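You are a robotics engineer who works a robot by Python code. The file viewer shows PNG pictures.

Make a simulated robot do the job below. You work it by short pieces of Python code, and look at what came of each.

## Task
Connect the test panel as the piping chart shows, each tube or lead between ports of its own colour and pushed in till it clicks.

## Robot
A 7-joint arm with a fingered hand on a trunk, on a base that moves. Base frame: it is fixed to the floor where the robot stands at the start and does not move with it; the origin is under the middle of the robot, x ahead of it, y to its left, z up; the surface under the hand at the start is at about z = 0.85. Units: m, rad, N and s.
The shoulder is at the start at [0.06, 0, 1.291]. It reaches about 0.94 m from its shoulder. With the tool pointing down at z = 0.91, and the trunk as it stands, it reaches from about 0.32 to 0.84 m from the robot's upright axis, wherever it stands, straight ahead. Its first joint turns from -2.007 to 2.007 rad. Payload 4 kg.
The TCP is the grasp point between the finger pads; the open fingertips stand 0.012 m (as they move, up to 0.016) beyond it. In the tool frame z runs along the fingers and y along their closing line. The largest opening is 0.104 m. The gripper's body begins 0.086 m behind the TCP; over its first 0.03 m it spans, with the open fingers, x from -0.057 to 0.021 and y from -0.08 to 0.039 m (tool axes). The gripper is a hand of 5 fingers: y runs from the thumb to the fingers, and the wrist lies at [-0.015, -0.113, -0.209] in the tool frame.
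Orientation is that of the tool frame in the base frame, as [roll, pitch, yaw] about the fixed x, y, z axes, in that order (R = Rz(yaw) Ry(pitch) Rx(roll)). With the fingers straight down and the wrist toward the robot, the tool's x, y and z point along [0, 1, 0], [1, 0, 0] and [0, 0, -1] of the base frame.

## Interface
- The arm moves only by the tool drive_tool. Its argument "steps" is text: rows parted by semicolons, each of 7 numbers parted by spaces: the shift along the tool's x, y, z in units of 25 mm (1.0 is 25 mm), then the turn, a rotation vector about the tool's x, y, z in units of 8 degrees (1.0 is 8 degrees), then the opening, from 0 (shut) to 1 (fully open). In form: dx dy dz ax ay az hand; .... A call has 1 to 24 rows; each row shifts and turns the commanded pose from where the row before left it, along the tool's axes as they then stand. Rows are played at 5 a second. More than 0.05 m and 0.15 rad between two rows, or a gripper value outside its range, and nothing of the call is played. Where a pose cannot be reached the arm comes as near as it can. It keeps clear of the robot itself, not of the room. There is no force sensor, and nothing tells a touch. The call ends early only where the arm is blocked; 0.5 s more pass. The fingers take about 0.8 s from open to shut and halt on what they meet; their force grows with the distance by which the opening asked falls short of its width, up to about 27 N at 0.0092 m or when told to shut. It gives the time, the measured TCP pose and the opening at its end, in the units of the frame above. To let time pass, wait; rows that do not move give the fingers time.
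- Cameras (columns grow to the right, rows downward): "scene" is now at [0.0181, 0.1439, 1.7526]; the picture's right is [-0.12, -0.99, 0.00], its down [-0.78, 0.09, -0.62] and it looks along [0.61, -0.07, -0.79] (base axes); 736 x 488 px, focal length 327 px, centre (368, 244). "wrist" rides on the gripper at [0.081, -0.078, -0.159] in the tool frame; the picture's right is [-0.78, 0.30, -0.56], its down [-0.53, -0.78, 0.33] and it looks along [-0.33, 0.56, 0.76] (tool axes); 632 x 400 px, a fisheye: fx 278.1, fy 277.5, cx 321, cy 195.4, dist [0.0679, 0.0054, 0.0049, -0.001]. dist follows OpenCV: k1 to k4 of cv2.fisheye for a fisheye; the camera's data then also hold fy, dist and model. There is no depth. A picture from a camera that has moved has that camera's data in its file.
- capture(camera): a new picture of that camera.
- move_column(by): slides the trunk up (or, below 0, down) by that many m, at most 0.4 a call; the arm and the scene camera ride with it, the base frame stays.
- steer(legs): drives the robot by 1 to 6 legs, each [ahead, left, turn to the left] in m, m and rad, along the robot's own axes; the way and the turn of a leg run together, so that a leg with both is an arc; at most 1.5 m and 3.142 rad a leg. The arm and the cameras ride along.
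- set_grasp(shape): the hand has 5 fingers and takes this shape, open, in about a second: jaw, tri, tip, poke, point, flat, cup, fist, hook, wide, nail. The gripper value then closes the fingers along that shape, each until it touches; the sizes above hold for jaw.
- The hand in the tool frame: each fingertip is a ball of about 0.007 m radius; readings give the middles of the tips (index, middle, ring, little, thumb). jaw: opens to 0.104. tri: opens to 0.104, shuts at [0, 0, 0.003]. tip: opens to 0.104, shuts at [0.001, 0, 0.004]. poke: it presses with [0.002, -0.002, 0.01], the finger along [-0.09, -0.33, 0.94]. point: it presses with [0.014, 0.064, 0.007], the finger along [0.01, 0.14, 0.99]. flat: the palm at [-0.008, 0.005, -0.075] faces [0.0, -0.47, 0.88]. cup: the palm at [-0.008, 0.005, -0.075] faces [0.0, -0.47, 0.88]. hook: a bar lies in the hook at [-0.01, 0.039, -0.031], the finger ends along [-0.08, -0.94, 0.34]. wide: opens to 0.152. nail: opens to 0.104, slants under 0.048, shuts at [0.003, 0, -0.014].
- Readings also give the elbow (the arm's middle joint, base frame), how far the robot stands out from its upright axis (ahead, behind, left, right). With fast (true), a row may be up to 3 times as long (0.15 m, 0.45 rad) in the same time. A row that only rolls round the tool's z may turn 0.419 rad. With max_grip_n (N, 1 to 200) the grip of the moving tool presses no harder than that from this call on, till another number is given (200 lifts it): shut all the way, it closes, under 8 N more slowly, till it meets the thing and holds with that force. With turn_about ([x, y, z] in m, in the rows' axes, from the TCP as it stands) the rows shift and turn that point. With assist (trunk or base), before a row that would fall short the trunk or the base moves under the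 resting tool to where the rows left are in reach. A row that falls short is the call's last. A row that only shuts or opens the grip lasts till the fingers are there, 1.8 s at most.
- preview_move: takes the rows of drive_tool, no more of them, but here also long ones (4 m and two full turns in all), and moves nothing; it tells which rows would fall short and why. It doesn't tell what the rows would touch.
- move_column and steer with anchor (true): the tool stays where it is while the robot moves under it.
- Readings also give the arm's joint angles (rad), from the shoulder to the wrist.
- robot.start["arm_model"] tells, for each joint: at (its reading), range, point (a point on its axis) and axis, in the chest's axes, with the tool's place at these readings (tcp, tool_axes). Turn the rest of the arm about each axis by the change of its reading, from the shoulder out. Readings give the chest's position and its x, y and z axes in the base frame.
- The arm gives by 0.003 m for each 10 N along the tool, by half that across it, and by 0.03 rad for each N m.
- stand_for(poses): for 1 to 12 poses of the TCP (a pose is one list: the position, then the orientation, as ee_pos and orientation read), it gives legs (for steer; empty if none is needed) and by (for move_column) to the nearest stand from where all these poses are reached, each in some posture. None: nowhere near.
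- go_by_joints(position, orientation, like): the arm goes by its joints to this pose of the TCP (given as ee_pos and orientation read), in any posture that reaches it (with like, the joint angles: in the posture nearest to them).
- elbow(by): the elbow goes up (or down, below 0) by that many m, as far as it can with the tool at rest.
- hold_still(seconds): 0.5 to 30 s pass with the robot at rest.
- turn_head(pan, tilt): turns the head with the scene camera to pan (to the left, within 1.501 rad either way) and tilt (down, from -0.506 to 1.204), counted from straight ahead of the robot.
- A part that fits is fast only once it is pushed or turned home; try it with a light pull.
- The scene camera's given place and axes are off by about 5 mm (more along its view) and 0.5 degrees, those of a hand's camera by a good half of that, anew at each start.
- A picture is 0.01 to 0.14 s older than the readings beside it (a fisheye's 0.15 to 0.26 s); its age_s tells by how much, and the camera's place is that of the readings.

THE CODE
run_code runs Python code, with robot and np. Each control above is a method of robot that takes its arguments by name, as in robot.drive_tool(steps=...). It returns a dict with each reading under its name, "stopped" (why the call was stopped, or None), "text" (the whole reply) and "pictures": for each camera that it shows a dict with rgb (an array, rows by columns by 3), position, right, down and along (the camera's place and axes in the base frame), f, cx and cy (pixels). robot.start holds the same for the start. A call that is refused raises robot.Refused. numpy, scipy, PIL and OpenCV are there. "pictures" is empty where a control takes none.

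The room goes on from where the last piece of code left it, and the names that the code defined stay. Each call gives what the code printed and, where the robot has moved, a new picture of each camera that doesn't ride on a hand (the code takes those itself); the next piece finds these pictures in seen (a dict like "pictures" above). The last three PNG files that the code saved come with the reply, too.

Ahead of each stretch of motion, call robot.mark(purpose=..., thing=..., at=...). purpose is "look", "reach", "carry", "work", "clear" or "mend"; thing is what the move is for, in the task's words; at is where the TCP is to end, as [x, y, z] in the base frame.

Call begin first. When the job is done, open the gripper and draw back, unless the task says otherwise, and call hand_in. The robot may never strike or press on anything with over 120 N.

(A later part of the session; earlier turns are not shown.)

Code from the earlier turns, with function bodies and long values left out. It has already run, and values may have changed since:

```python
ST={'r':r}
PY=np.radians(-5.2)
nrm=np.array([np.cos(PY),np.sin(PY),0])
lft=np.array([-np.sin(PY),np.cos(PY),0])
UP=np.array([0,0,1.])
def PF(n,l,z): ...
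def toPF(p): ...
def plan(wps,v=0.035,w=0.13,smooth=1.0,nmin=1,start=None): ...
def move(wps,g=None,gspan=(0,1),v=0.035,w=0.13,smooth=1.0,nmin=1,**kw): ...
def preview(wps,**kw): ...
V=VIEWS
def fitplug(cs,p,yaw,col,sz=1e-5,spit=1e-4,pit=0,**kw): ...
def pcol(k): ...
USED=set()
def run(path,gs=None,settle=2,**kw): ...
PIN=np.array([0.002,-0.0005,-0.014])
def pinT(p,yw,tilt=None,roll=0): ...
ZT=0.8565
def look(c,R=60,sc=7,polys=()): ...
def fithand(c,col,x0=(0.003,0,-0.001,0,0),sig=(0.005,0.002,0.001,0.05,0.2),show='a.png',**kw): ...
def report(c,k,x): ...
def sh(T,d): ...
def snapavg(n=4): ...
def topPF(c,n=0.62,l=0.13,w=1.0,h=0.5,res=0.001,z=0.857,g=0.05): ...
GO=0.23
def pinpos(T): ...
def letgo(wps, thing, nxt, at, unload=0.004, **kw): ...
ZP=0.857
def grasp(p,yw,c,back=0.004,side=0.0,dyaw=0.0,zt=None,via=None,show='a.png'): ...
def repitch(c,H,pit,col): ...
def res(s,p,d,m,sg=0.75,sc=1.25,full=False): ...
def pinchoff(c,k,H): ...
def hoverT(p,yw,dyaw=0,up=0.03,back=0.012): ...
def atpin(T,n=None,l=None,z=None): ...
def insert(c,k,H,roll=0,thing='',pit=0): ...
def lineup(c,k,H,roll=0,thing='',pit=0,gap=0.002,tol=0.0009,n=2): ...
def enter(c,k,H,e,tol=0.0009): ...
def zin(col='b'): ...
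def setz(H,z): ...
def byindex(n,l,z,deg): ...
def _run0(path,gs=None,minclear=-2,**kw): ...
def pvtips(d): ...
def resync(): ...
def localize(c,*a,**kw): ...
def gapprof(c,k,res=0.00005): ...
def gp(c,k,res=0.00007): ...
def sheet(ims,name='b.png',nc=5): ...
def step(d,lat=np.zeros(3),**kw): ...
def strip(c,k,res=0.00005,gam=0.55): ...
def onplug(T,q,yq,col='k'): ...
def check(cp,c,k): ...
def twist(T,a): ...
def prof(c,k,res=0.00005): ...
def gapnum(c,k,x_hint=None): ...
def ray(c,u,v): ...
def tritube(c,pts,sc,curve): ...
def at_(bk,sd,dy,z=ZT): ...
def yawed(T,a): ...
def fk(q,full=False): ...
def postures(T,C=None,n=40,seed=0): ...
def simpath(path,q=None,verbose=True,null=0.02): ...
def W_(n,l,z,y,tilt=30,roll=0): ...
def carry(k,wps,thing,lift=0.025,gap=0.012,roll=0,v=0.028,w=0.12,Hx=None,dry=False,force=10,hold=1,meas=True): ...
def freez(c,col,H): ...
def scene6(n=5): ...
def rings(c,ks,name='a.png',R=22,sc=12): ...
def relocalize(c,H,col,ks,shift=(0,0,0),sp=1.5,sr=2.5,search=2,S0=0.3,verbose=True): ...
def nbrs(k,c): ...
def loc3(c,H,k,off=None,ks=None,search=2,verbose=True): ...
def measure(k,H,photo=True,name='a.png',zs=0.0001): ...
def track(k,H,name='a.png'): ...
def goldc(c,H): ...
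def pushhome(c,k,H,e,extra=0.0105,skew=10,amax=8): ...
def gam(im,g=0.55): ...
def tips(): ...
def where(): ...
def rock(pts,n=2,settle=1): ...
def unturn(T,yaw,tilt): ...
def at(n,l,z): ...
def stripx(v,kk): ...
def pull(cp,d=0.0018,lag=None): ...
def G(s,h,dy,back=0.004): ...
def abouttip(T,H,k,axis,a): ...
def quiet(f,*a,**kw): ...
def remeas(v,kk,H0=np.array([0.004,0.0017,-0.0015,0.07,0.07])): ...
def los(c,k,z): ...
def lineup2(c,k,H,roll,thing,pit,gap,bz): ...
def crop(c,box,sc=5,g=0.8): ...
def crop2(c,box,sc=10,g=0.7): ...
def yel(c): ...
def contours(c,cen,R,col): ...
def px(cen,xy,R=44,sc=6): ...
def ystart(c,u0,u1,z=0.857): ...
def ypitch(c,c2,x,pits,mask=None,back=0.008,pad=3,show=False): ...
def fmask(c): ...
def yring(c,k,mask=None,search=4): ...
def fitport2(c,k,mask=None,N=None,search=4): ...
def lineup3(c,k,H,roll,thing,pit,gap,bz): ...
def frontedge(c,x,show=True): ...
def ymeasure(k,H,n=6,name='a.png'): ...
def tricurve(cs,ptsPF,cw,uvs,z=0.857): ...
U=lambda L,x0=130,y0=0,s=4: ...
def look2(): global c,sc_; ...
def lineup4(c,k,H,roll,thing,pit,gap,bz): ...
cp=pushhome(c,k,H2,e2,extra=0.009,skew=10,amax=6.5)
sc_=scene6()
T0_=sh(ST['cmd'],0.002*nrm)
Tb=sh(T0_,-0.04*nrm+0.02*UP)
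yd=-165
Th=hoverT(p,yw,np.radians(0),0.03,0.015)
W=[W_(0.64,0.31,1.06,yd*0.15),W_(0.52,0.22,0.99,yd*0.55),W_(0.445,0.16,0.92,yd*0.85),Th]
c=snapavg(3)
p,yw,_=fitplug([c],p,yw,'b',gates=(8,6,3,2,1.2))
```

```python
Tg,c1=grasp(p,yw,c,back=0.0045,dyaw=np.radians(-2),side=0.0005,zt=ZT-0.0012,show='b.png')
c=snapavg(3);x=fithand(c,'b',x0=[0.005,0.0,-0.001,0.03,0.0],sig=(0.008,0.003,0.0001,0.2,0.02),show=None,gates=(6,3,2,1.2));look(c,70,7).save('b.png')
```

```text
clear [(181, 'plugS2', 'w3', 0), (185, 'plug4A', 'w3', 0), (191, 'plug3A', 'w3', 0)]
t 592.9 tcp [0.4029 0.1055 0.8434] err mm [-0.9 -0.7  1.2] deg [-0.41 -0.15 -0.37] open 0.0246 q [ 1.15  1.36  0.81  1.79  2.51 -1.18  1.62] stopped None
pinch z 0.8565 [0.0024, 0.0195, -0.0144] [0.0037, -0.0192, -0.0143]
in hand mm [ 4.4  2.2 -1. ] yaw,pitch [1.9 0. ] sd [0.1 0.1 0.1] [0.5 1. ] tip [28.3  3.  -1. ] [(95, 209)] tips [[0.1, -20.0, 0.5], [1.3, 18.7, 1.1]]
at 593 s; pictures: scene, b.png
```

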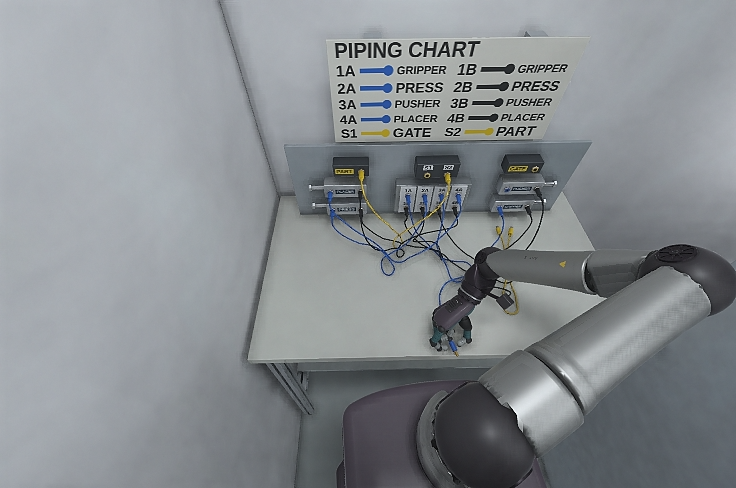

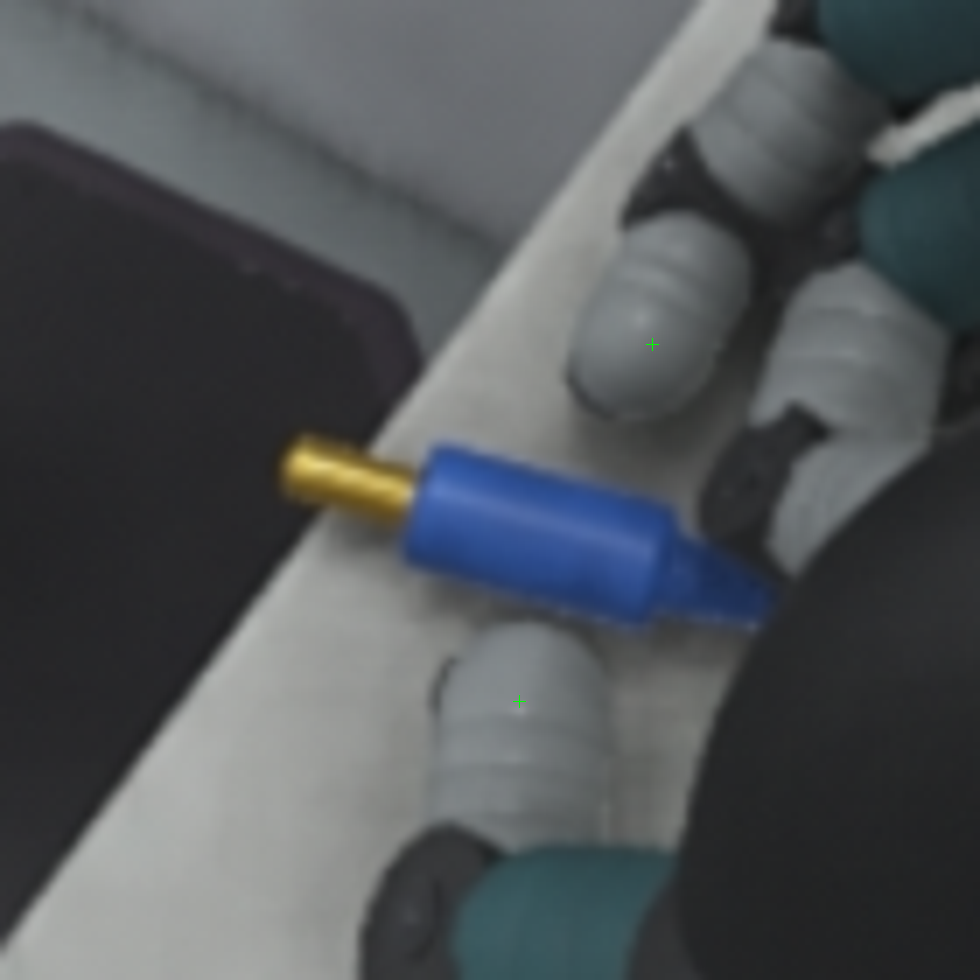

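```python
T1=Tg;run([T1,T1],[GO,0.0],settle=0,max_grip_n=5)
k='PUSHa';ROLL=np.radians(0);ST.pop('seenoff',None);H=np.array([0.0042,0.0012,-0.0014,np.radians(5),np.radians(3.5)])
wps=[(W_(0,0,0,-135,tilt=30),0.44,0.07,0.93),(W_(0,0,0,-80,tilt=29),0.53,-0.02,0.975),(W_(0,0,0,-28,tilt=27),0.65,-0.06,0.995)]
pth=carry(k,wps,'blue tube plug to PUSHER blue port',lift=0.025,Hx=H,roll=ROLL,w=0.13,force=11,hold=2,dry=True)
qs=simpath(pth[::2])
```

```text
t 593.9 tcp [0.4026 0.1057 0.8435] err mm [-1.2 -0.5  1.3] deg [-0.24 -0.25 -0.23] open 0.0115 q [ 1.15  1.36  0.81  1.79  2.51 -1.18  1.62] stopped None
end clear [(13, 'PUSH', 'tIP'), (24, 'GATE', 'tB'), (26, 'chart', 'cam')]
[(32, 'plugPUSHb', 'iPIP', 27), (39, 'PUSH', 'tIP', 27), (49, 'GATE', 'tMCP', 27)] 28
every row is in reach

[0.399 0.141 0.859] [ 1.06  1.29  0.71  1.78  2.65 -1.13  1.52] dq 0.13 err 0.0000 [(194, 'plug4A', 'w3')]
[0.399 0.141 0.876] [ 1.01  1.2   0.65  1.8   2.75 -1.12  1.45] dq 0.11 err 0.0000 [(196, 'plugS2', 'w3')]
[0.412 0.119 0.893] [ 0.92  1.14  0.59  1.75  2.77 -1.23  1.3 ] dq 0.14 err 0.0000 [(171, 'plugS2', 'w3')]
[0.431 0.086 0.918] [ 0.81  1.07  0.52  1.68  2.74 -1.36  1.11] dq 0.19 err 0.0000 [(143, 'plugS2', 'w3')]
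[0.452 0.059 0.936] [ 0.71  1.02  0.45  1.63  2.67 -1.44  0.92] dq 0.20 err 0.0000 [(123, 'plugS2', 'w3')]
[0.475 0.035 0.948] [ 0.61  0.98  0.37  1.61  2.58 -1.46  0.72] dq 0.19 err 0.0000 [(111, 'plugS2', 'w3')]
[0.499 0.012 0.959] [ 0.54  0.94  0.3   1.61  2.48 -1.43  0.54] dq 0.19 err 0.0000 [(110, 'plugS2', 'w3')]
[ 0.522 -0.012  0.971] [ 0.49  0.9   0.24  1.63  2.36 -1.36  0.35] dq 0.18 err 0.0000 [(118, 'plugS2', 'w3')]
[ 0.552 -0.027  0.979] [ 0.44  0.86  0.19  1.65  2.25 -1.26  0.19] dq 0.16 err 0.0000 [(124, 'plugS2', 'w3')]
[ 0.585 -0.038  0.984] [ 0.41  0.84  0.14  1.66  2.14 -1.14  0.04] dq 0.15 err 0.0000 [(129, 'plugS2', 'w3')]
[ 0.618 -0.049  0.99 ] [ 0.4   0.82  0.1   1.67  2.01 -1.   -0.1 ] dq 0.15 err 0.0000 [(137, 'plugS2', 'w3')]
[ 0.655 -0.059  0.994] [ 0.41  0.81  0.08  1.66  1.9  -0.84 -0.24] dq 0.16 err 0.0000 [(130, 'GATE', 'cam')]
[ 0.706 -0.065  0.994] [ 0.43  0.86  0.08  1.56  1.83 -0.72 -0.4 ] dq 0.16 err 0.0000 [(91, 'plugPUSHb', 'iDIP')]
[ 0.757 -0.068  0.993] [ 0.47  0.93  0.12  1.42  1.8  -0.64 -0.58] dq 0.18 err 0.0000 [(40, 'plugPUSHb', 'iPIP')]
at 594 s; pictures: scene
```

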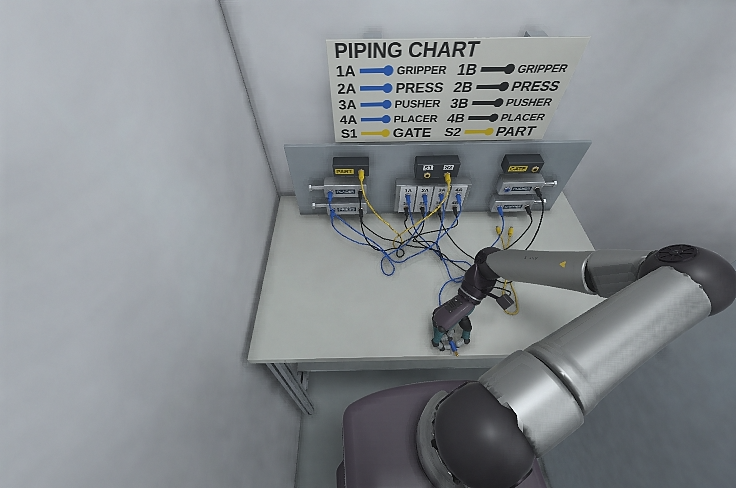

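```python
c,H,e=carry(k,wps,'blue tube plug to PUSHER blue port',lift=0.025,Hx=H,roll=ROLL,w=0.14,v=0.032,force=11,hold=2);print(where());crop(c,(100,0,560,400),3).save('b.png')
```

```text
end clear [(13, 'PUSH', 'tIP'), (24, 'GATE', 'tB'), (26, 'chart', 'cam')]
[(32, 'plugPUSHb', 'iPIP', 25), (39, 'PUSH', 'tIP', 25), (49, 'GATE', 'tMCP', 25)] 26
every row is in reach

t 600.9 tcp [ 0.7631 -0.1349  0.9792] err mm [-1.5  0.3  1.8] deg [-0.06 -0.18 -0.18] open 0.0066 q [ 0.92  1.17  0.91  1.39  1.27 -1.09 -0.62] stopped None
in hand mm [ 4.5  1.2 -1.5] yaw,pitch [4.  5.1] sd [0.2 0.1 0.1] [1.  2.1] tip [28.3  2.9  0.7] [(99, 151)] tips [[1.7, -9.8, 1.5], [-0.3, 12.4, 0.2]]
photo {-1: 78.0, 2: 29.0, 5: 0.0, 8: 45.0, 11: 80.0} -> mm [ 4.3  1.5 -1.4] yaw,pitch [3.9 4.8]
loc [ 0.1 -1.   0.3  2.1  1.3 -1.7] {'PUSHa': ([0.2, -0.1], 0.38), 'GATE': ([-1.1, -0.0], 0.19)}
tip rel. port (n,l,z) mm [-14.   -0.2   2.2] dir yaw,pitch [-1.1  1.3] seen-cmd [-2.2 -0.1  1.6] [-0.17  0.01 -0.01]
('read', [-42.1, -0.7, 3.4], 'cmd', [-40.6, -0.8, 1.7], 'tips', [[1.7, -9.8, 1.5], [-0.3, 12.4, 0.2]])
at 601 s; pictures: scene, a.png, b.png
```

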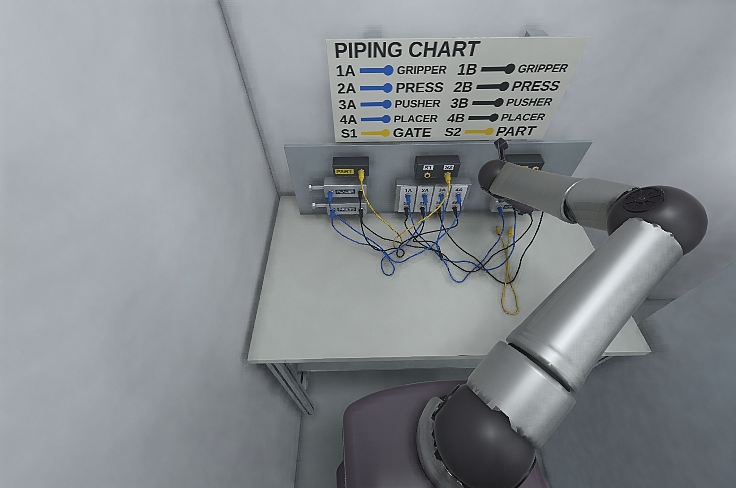

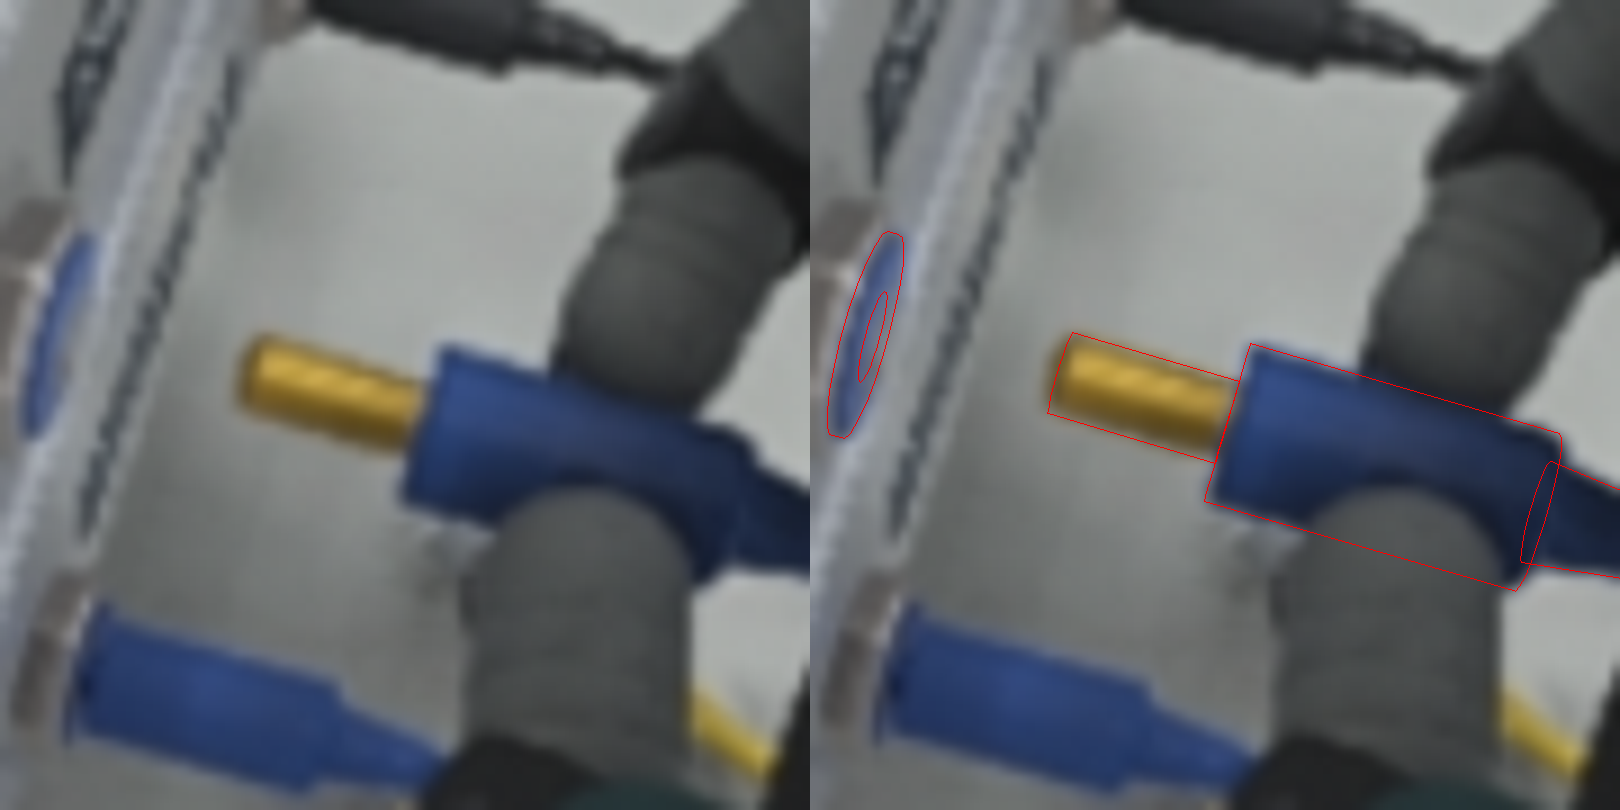

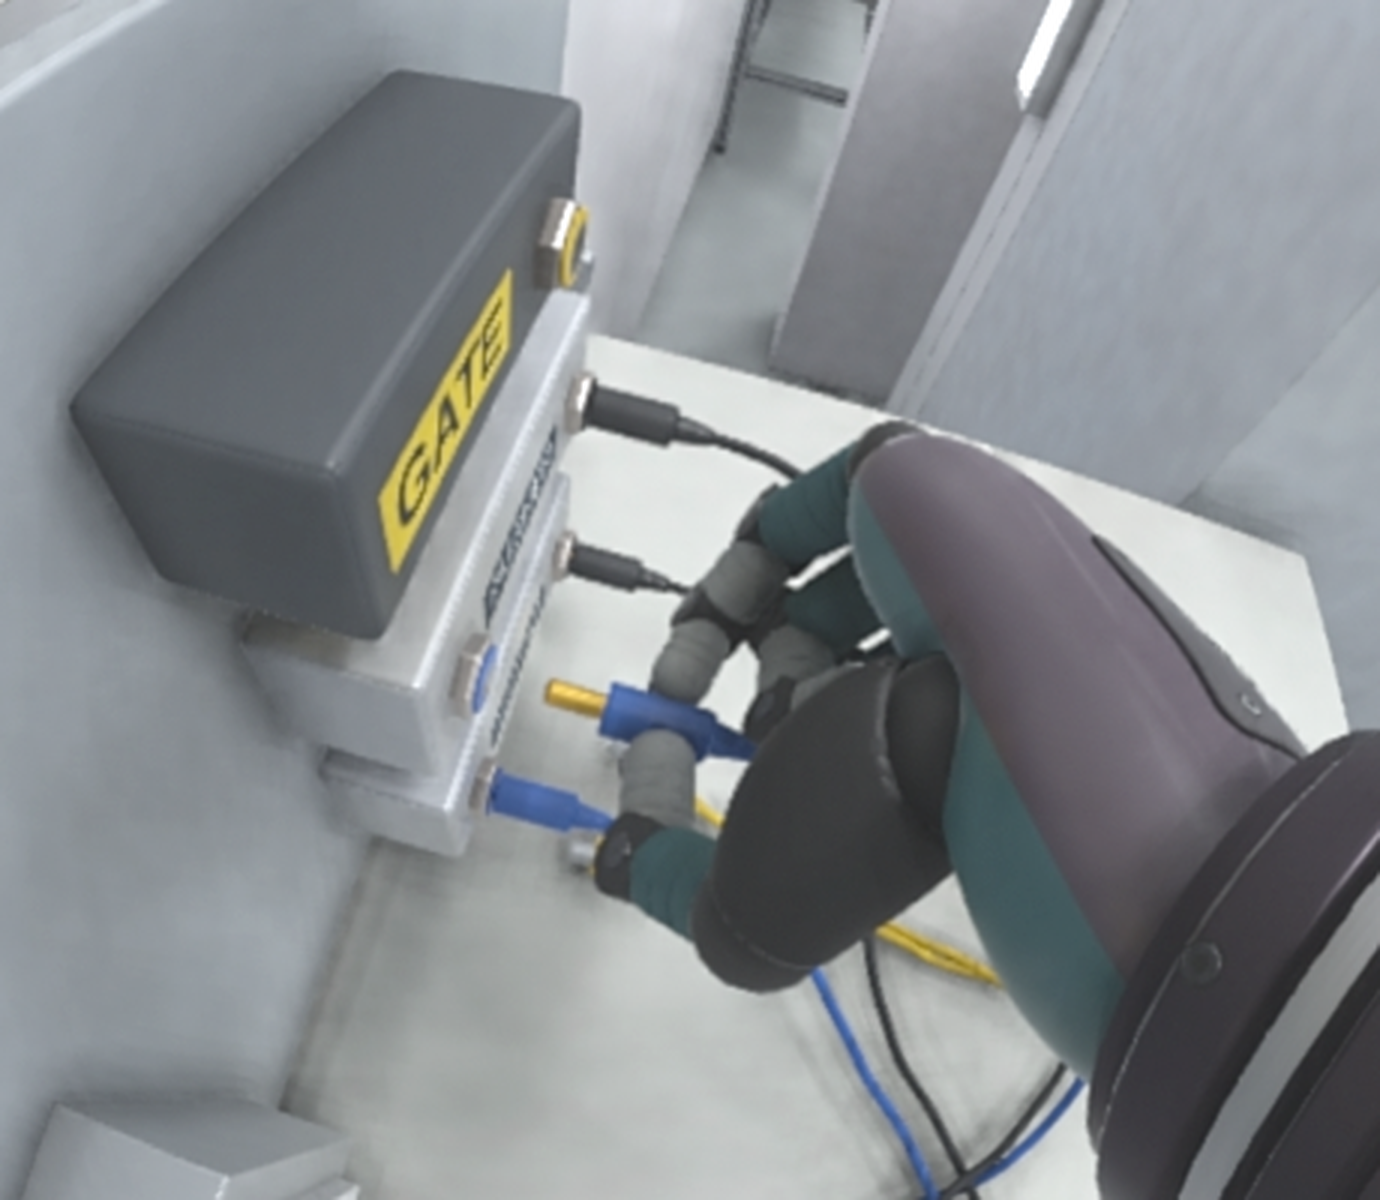

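```python
_nb=nbrs
def nbrs(k,c):return [j for j in _nb(k,c) if j==k or (pcol(j)=='y')==(pcol(k)=='y')]
loc3(c,H,k,off=(-0.002,0.0008,0.0002));e=report(c,k,H)
c,H,e,b=lineup2(c,k,H,ROLL,'blue tube plug into PUSHER blue port',np.radians(0.3),0.0003,0.0019)
```

```text
loc [ 0.5 -0.6  0.2  1.1  0.9  0.1] {'PUSHa': ([0.0, -0.0], 0.37)}
tip rel. port (n,l,z) mm [-14.1  -0.3   2. ] dir yaw,pitch [-1.2  1.4] seen-cmd [-2.2 -0.1  1.5] [-0.12 -0.06 -0.1 ]
bias [0.  0.9 1.9] clear [(13, 'PUSH', 'iDIP'), (23, 'GATE', 'tB'), (25, 'chart', 'cam')]
t 602.2 tcp [ 0.7744 -0.1355  0.9772] err mm [-1.6 -0.1 -0.5] deg [ 0.07 -0.02 -0.06] open 0.0067 q [ 0.89  1.18  0.91  1.34  1.29 -1.09 -0.68] stopped None
in hand mm [ 4.4  1.1 -1.4] yaw,pitch [4.3 4.9] sd [0.2 0.1 0.1] [1.2 2.5] tip [28.2  2.9  0.7] [(97, 149)] tips [[1.7, -9.8, 1.5], [-0.3, 12.4, 0.2]]
photo {-1: 61.0, 2: 22.0, 5: 0.0, 8: 25.0, 11: 51.0} -> mm [ 4.4  1.3 -1.4] yaw,pitch [4.2 5. ]
loc [ 0.1  0.6 -0.1 -1.1  0.1 -0.2] {'PUSHa': ([0.0, 0.0], 0.43)}
tip rel. port (n,l,z) mm [-2.3  1.9  0.5] dir yaw,pitch [0.3 0.4] seen-cmd [-2.2  1.   0. ] [ 0.05  0.01 -0.  ]
less bias [-2.3  1.  -1.4] ('read', [-30.5, -0.4, 1.5], 'cmd', [-29.0, -0.2, 2.0], 'tips', [[1.7, -9.8, 1.5], [-0.3, 12.4, 0.2]])
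at 602 s; pictures: scene, a.png
```

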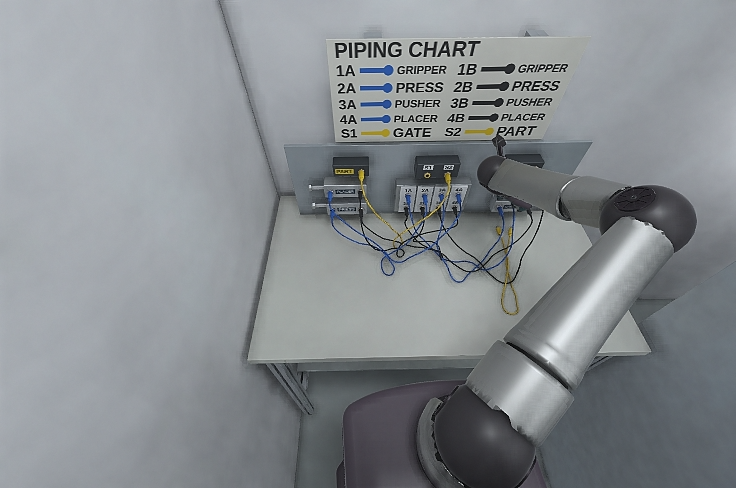

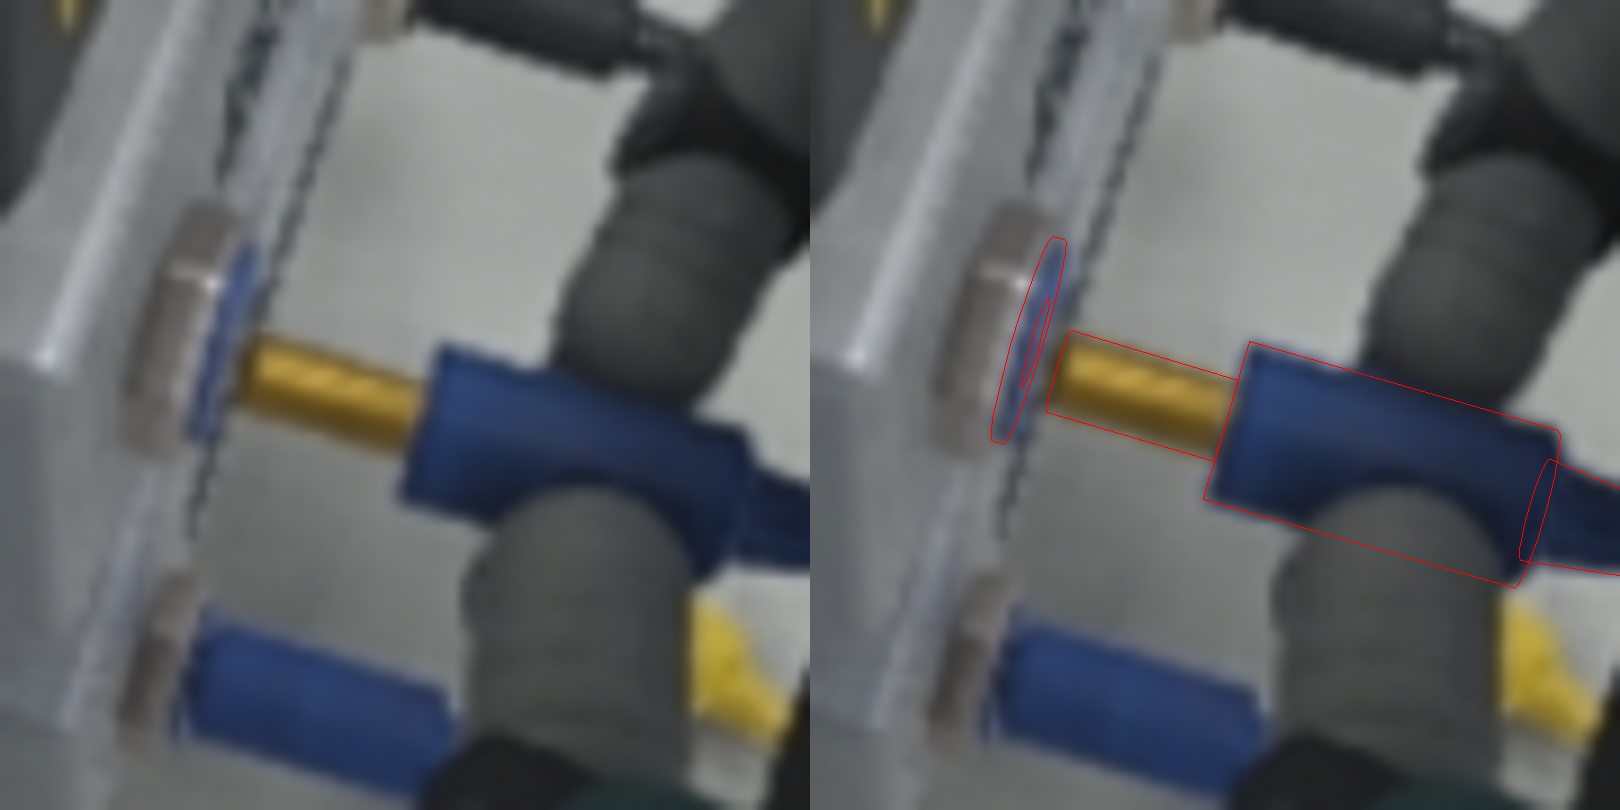

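```python
move([sh(ST['cmd'],0.0006*nrm-0.0013*lft+0.0011*UP)],v=0.003)
c,H,e=track(k,H);print(where(),'apparent %.2f'%((e[1]-los(c,k,e[2])[1])*1e3))
```

```text
t 602.9 tcp [ 0.7757 -0.1374  0.9788] err mm [-0.8 -0.6 -0. ] deg [ 0.07 -0.02 -0.06] open 0.0067 q [ 0.89  1.18  0.91  1.33  1.3  -1.09 -0.69] stopped None
in hand mm [ 4.1  1.4 -1.4] yaw,pitch [3.4 5. ] sd [0.1 0.1 0.1] [0.3 0.2] tip [27.9  2.8  0.7] [(97, 148)] tips [[1.7, -9.8, 1.5], [-0.3, 12.4, 0.2]]
loc [ 0.7  0.6  0.  -1.   1.2 -0.3] {'PUSHa': ([0.0, 0.0], 0.39)}
tip rel. port (n,l,z) mm [-2.4  0.   1.6] dir yaw,pitch [-0.6  0.4] seen-cmd [-2.5  0.7  0. ] [ 0.03  0.01 -0.07]
('read', [-29.1, -2.2, 3.1], 'cmd', [-28.4, -1.5, 3.1], 'tips', [[1.7, -9.8, 1.5], [-0.3, 12.4, 0.2]]) apparent -0.72
at 603 s; pictures: scene, a.png
```

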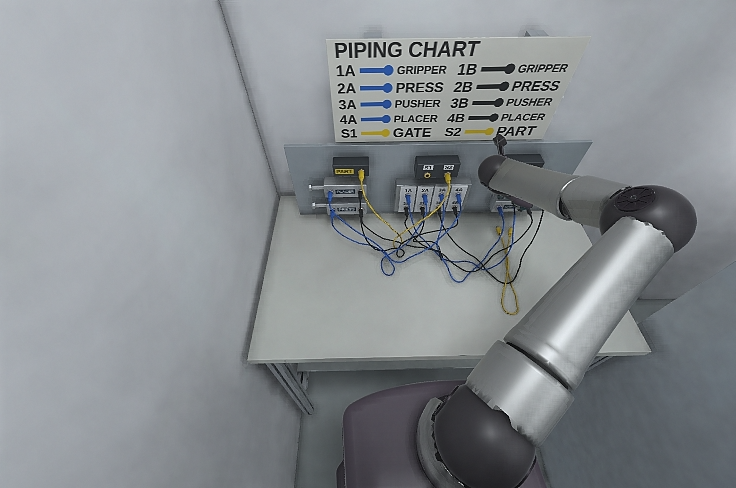

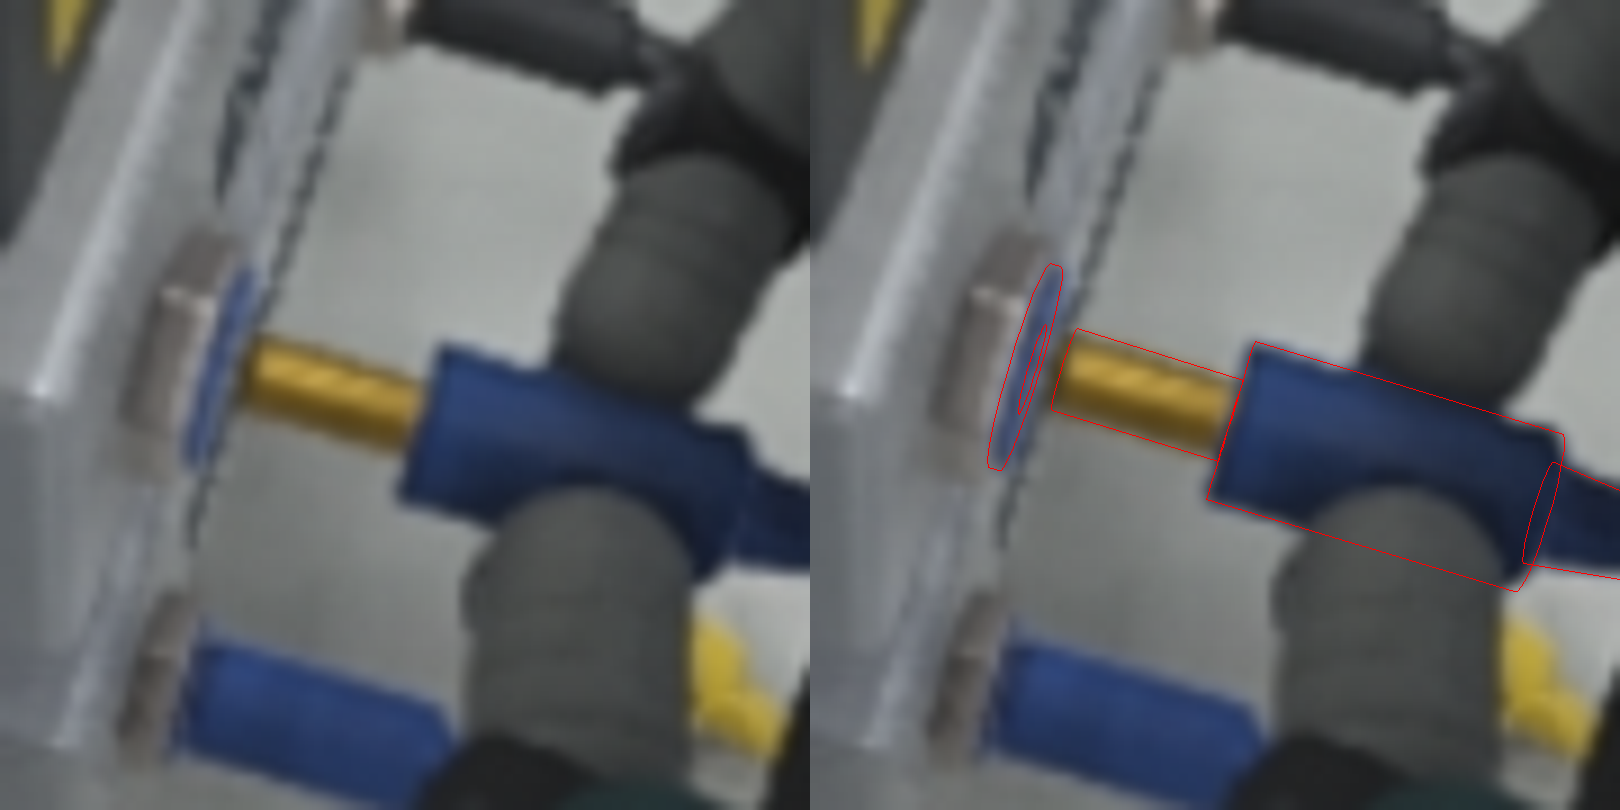

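```python
Ta=sh(ST['cmd'],0.0005*lft+0.0003*nrm)
run([Ta]+plan([sh(Ta,0.005*nrm)],v=0.002,start=Ta),minclear=-9)
c,H2,e=track(k,H);print(where())
```

```text
t 604.9 tcp [ 0.7796 -0.1367  0.98  ] err mm [-2.2  0.   1.2] deg [-0.03  0.    0.07] open 0.0065 q [ 0.88  1.19  0.91  1.31  1.3  -1.09 -0.7 ] stopped None
in hand mm [ 3.1  1.2 -1.4] yaw,pitch [5.1 5. ] sd [0.1 0.1 0.1] [0.4 0.2] tip [26.8  3.3  0.6] [(57, 147)] tips [[1.7, -9.8, 1.5], [-0.3, 12.4, 0.2]]
loc [-1.  -0.1 -0.1  0.2 -1.8  0.3] {'PUSHa': ([-0.1, -0.0], 0.39)}
tip rel. port (n,l,z) mm [3.5 1.  2. ] dir yaw,pitch [1.2 0.5] seen-cmd [-0.9  0.5  0.3] [-0.01 -0.09  0.06]
('read', [-25.3, -1.2, 4.3], 'cmd', [-23.1, -1.0, 3.1], 'tips', [[1.7, -9.8, 1.5], [-0.3, 12.4, 0.2]])
at 605 s; pictures: scene, a.png
```

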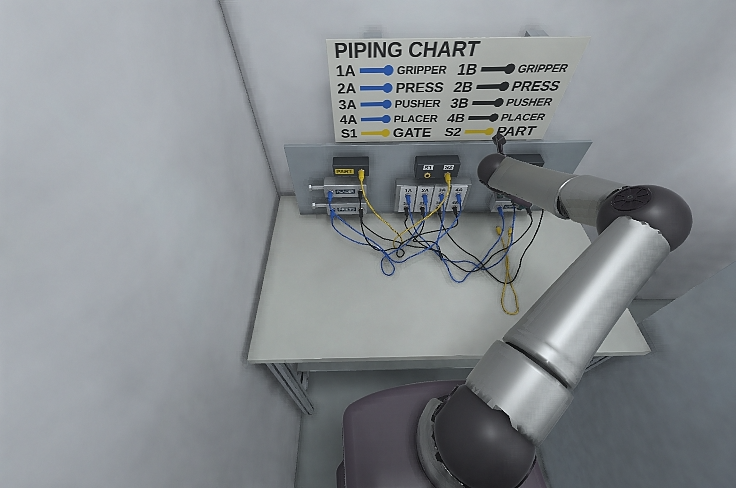

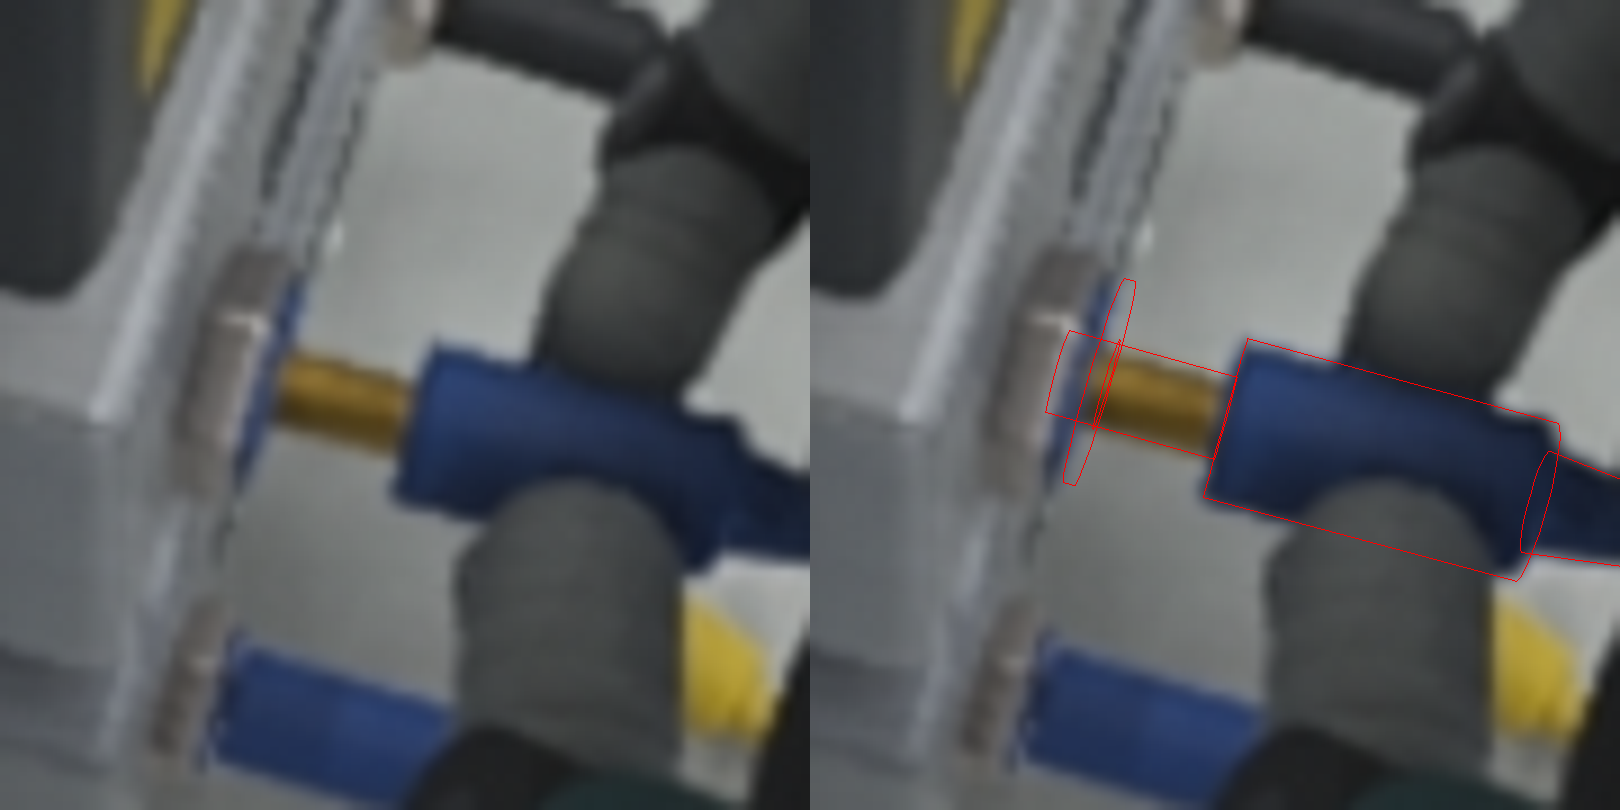

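```python
e2=e.copy();e2[0]=0.0018
cp=pushhome(c,k,H2,e2,extra=0.0105,skew=10,amax=5);print(where())
```

```text
pinch off [-2.  -0.1  0.7] push 0.0211 turn -4.893054073728366 off -0.0011491811479150667
real clear [(10, 'PUSH', 'tIP'), (16, 'chart', 'cam'), (19, 'GATE', 'tB')]
t 608.0 tcp [ 0.7945 -0.1386  0.9791] err mm [-8.2 -0.3  0.9] deg [-0.16  0.15 -0.1 ] open 0.0049 q [ 0.81  1.23  0.9   1.19  1.34 -1.16 -0.69] stopped None
push lag 8.2
('read', [-10.1, -1.4, 3.4], 'cmd', [-2.0, -0.4, 2.5], 'tips', [[2.3, -9.1, -0.0], [-5.1, 10.5, -0.4]])
at 608 s; pictures: scene, b.png
```

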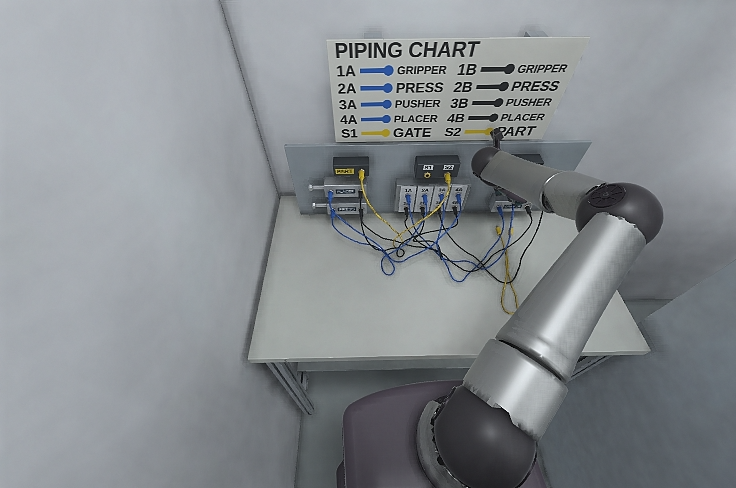

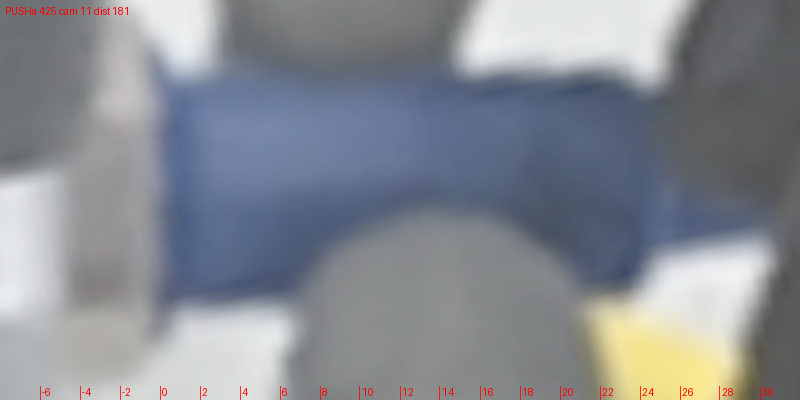

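```python
c=pull(cp,d=0.002,lag=0.0072);print(where(),np.round(ST['seenoff']*1e3,1))
byid={v['id']:v for v in V};cw=[v for v in V if v['cam']=='wrist'][-6:]
sheet([strip(cp,k),strip(c,k),strip(cw[0],'PUSHb'),strip(cw[2],'PUSHb'),strip(cw[0],'GRIPb'),strip(cw[2],'GRIPa')],'b.png',2)
sc_=scene6();topPF(sc_,n=0.63,l=0.0,w=0.66,h=0.54,res=0.00045).save('a.png')
```

```text
t 609.8 tcp [ 0.7905 -0.1375  0.978 ] err mm [-1.6  0.4 -0.2] deg [-0.06  0.13  0.01] open 0.004 q [ 0.82  1.22  0.9   1.22  1.34 -1.16 -0.68] stopped None
pull lag -0.5
('read', [-14.2, -0.7, 2.3], 'cmd', [-12.6, -0.9, 2.5], 'tips', [[1.6, -8.4, -0.1], [-2.6, 11.4, -1.1]]) [-2.3  1.3  0.5]
at 610 s; pictures: scene, b.png, a.png
```

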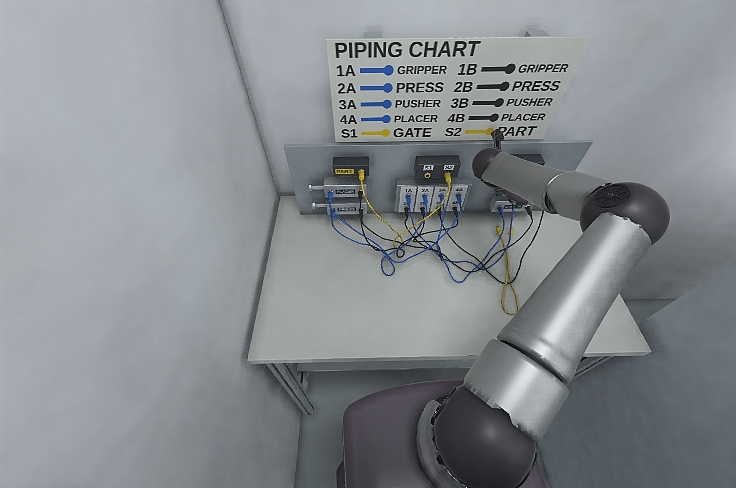

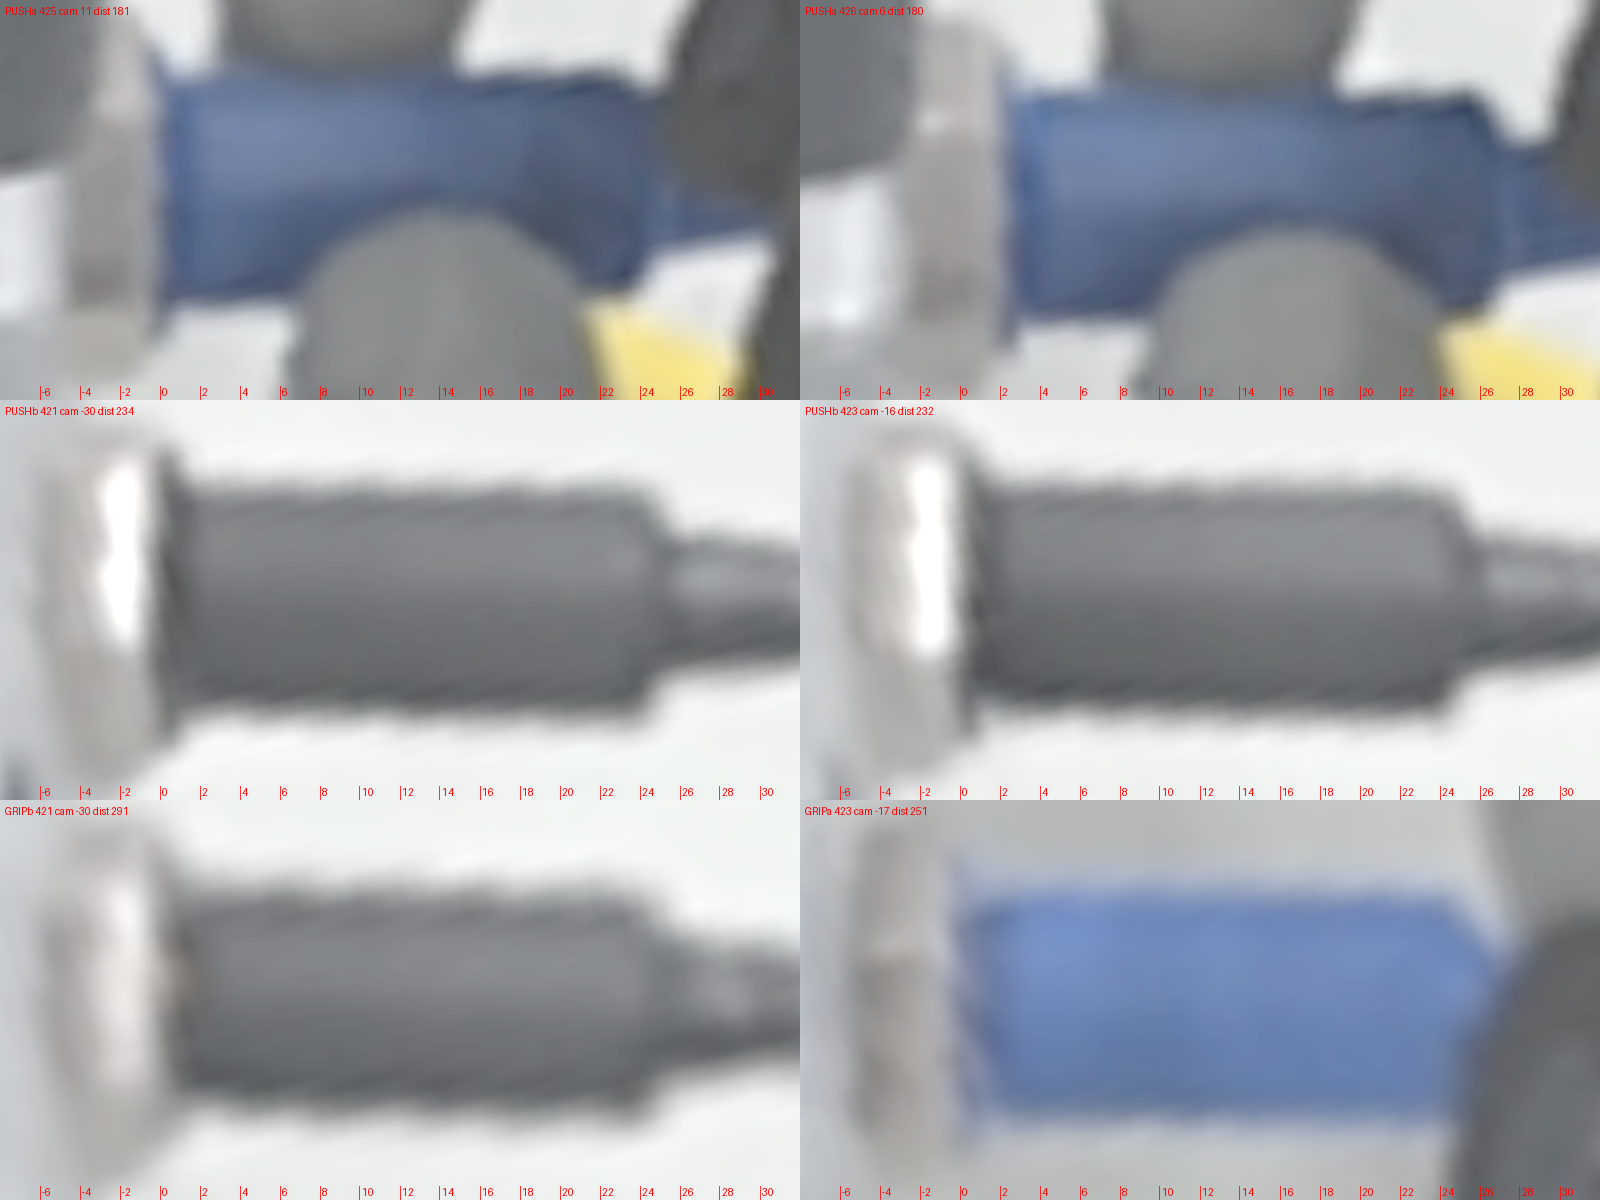

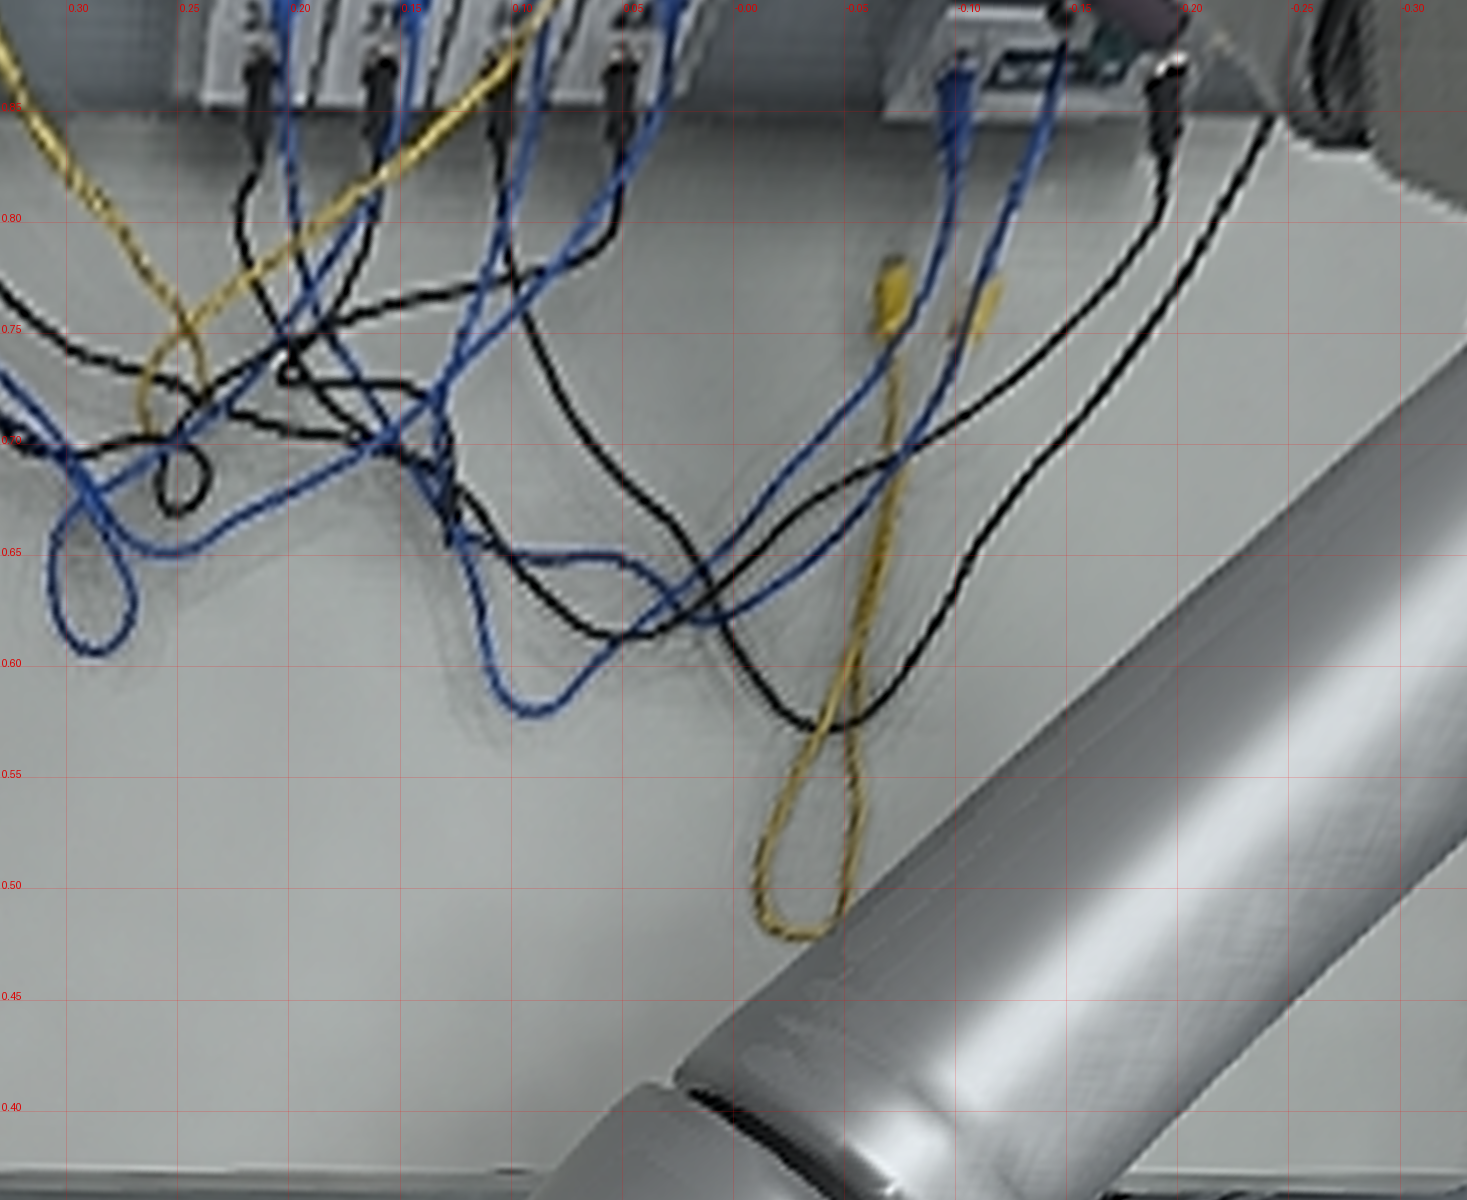

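```python
USED.add('PUSHa')
print(USED)
```

```text
{'4A', 'PRESb', 'GRIPa', 'PRESa', 'PLACb', 'GRIPb', '1B', 'PLACa', '3A', 'S2', '1A', '2B', '4B', '3B', 'PUSHa', '2A', 'PUSHb', 'PART'}
at 610 s; pictures: none, as the robot has not moved
```

```python
sc_=scene6();topPF(sc_,n=0.63,l=0.0,w=0.66,h=0.54,res=0.00045).save('a.png')
from PIL import Image
Image.fromarray(np.clip(sc_['rgb'],0,255).astype(np.uint8)).resize((1472,976),Image.LANCZOS).save('b.png')
print(where(), toPF(pinpos(ST['cmd'])), PIN)
```

```text
('read', [-14.2, -0.7, 2.3], 'cmd', [-12.6, -0.9, 2.5], 'tips', [[1.6, -8.4, -0.1], [-2.6, 11.4, -1.1]]) [ 0.7969 -0.0685  0.9917] [ 0.002  -0.0005 -0.014 ]
at 610 s; pictures: a.png, b.png
```

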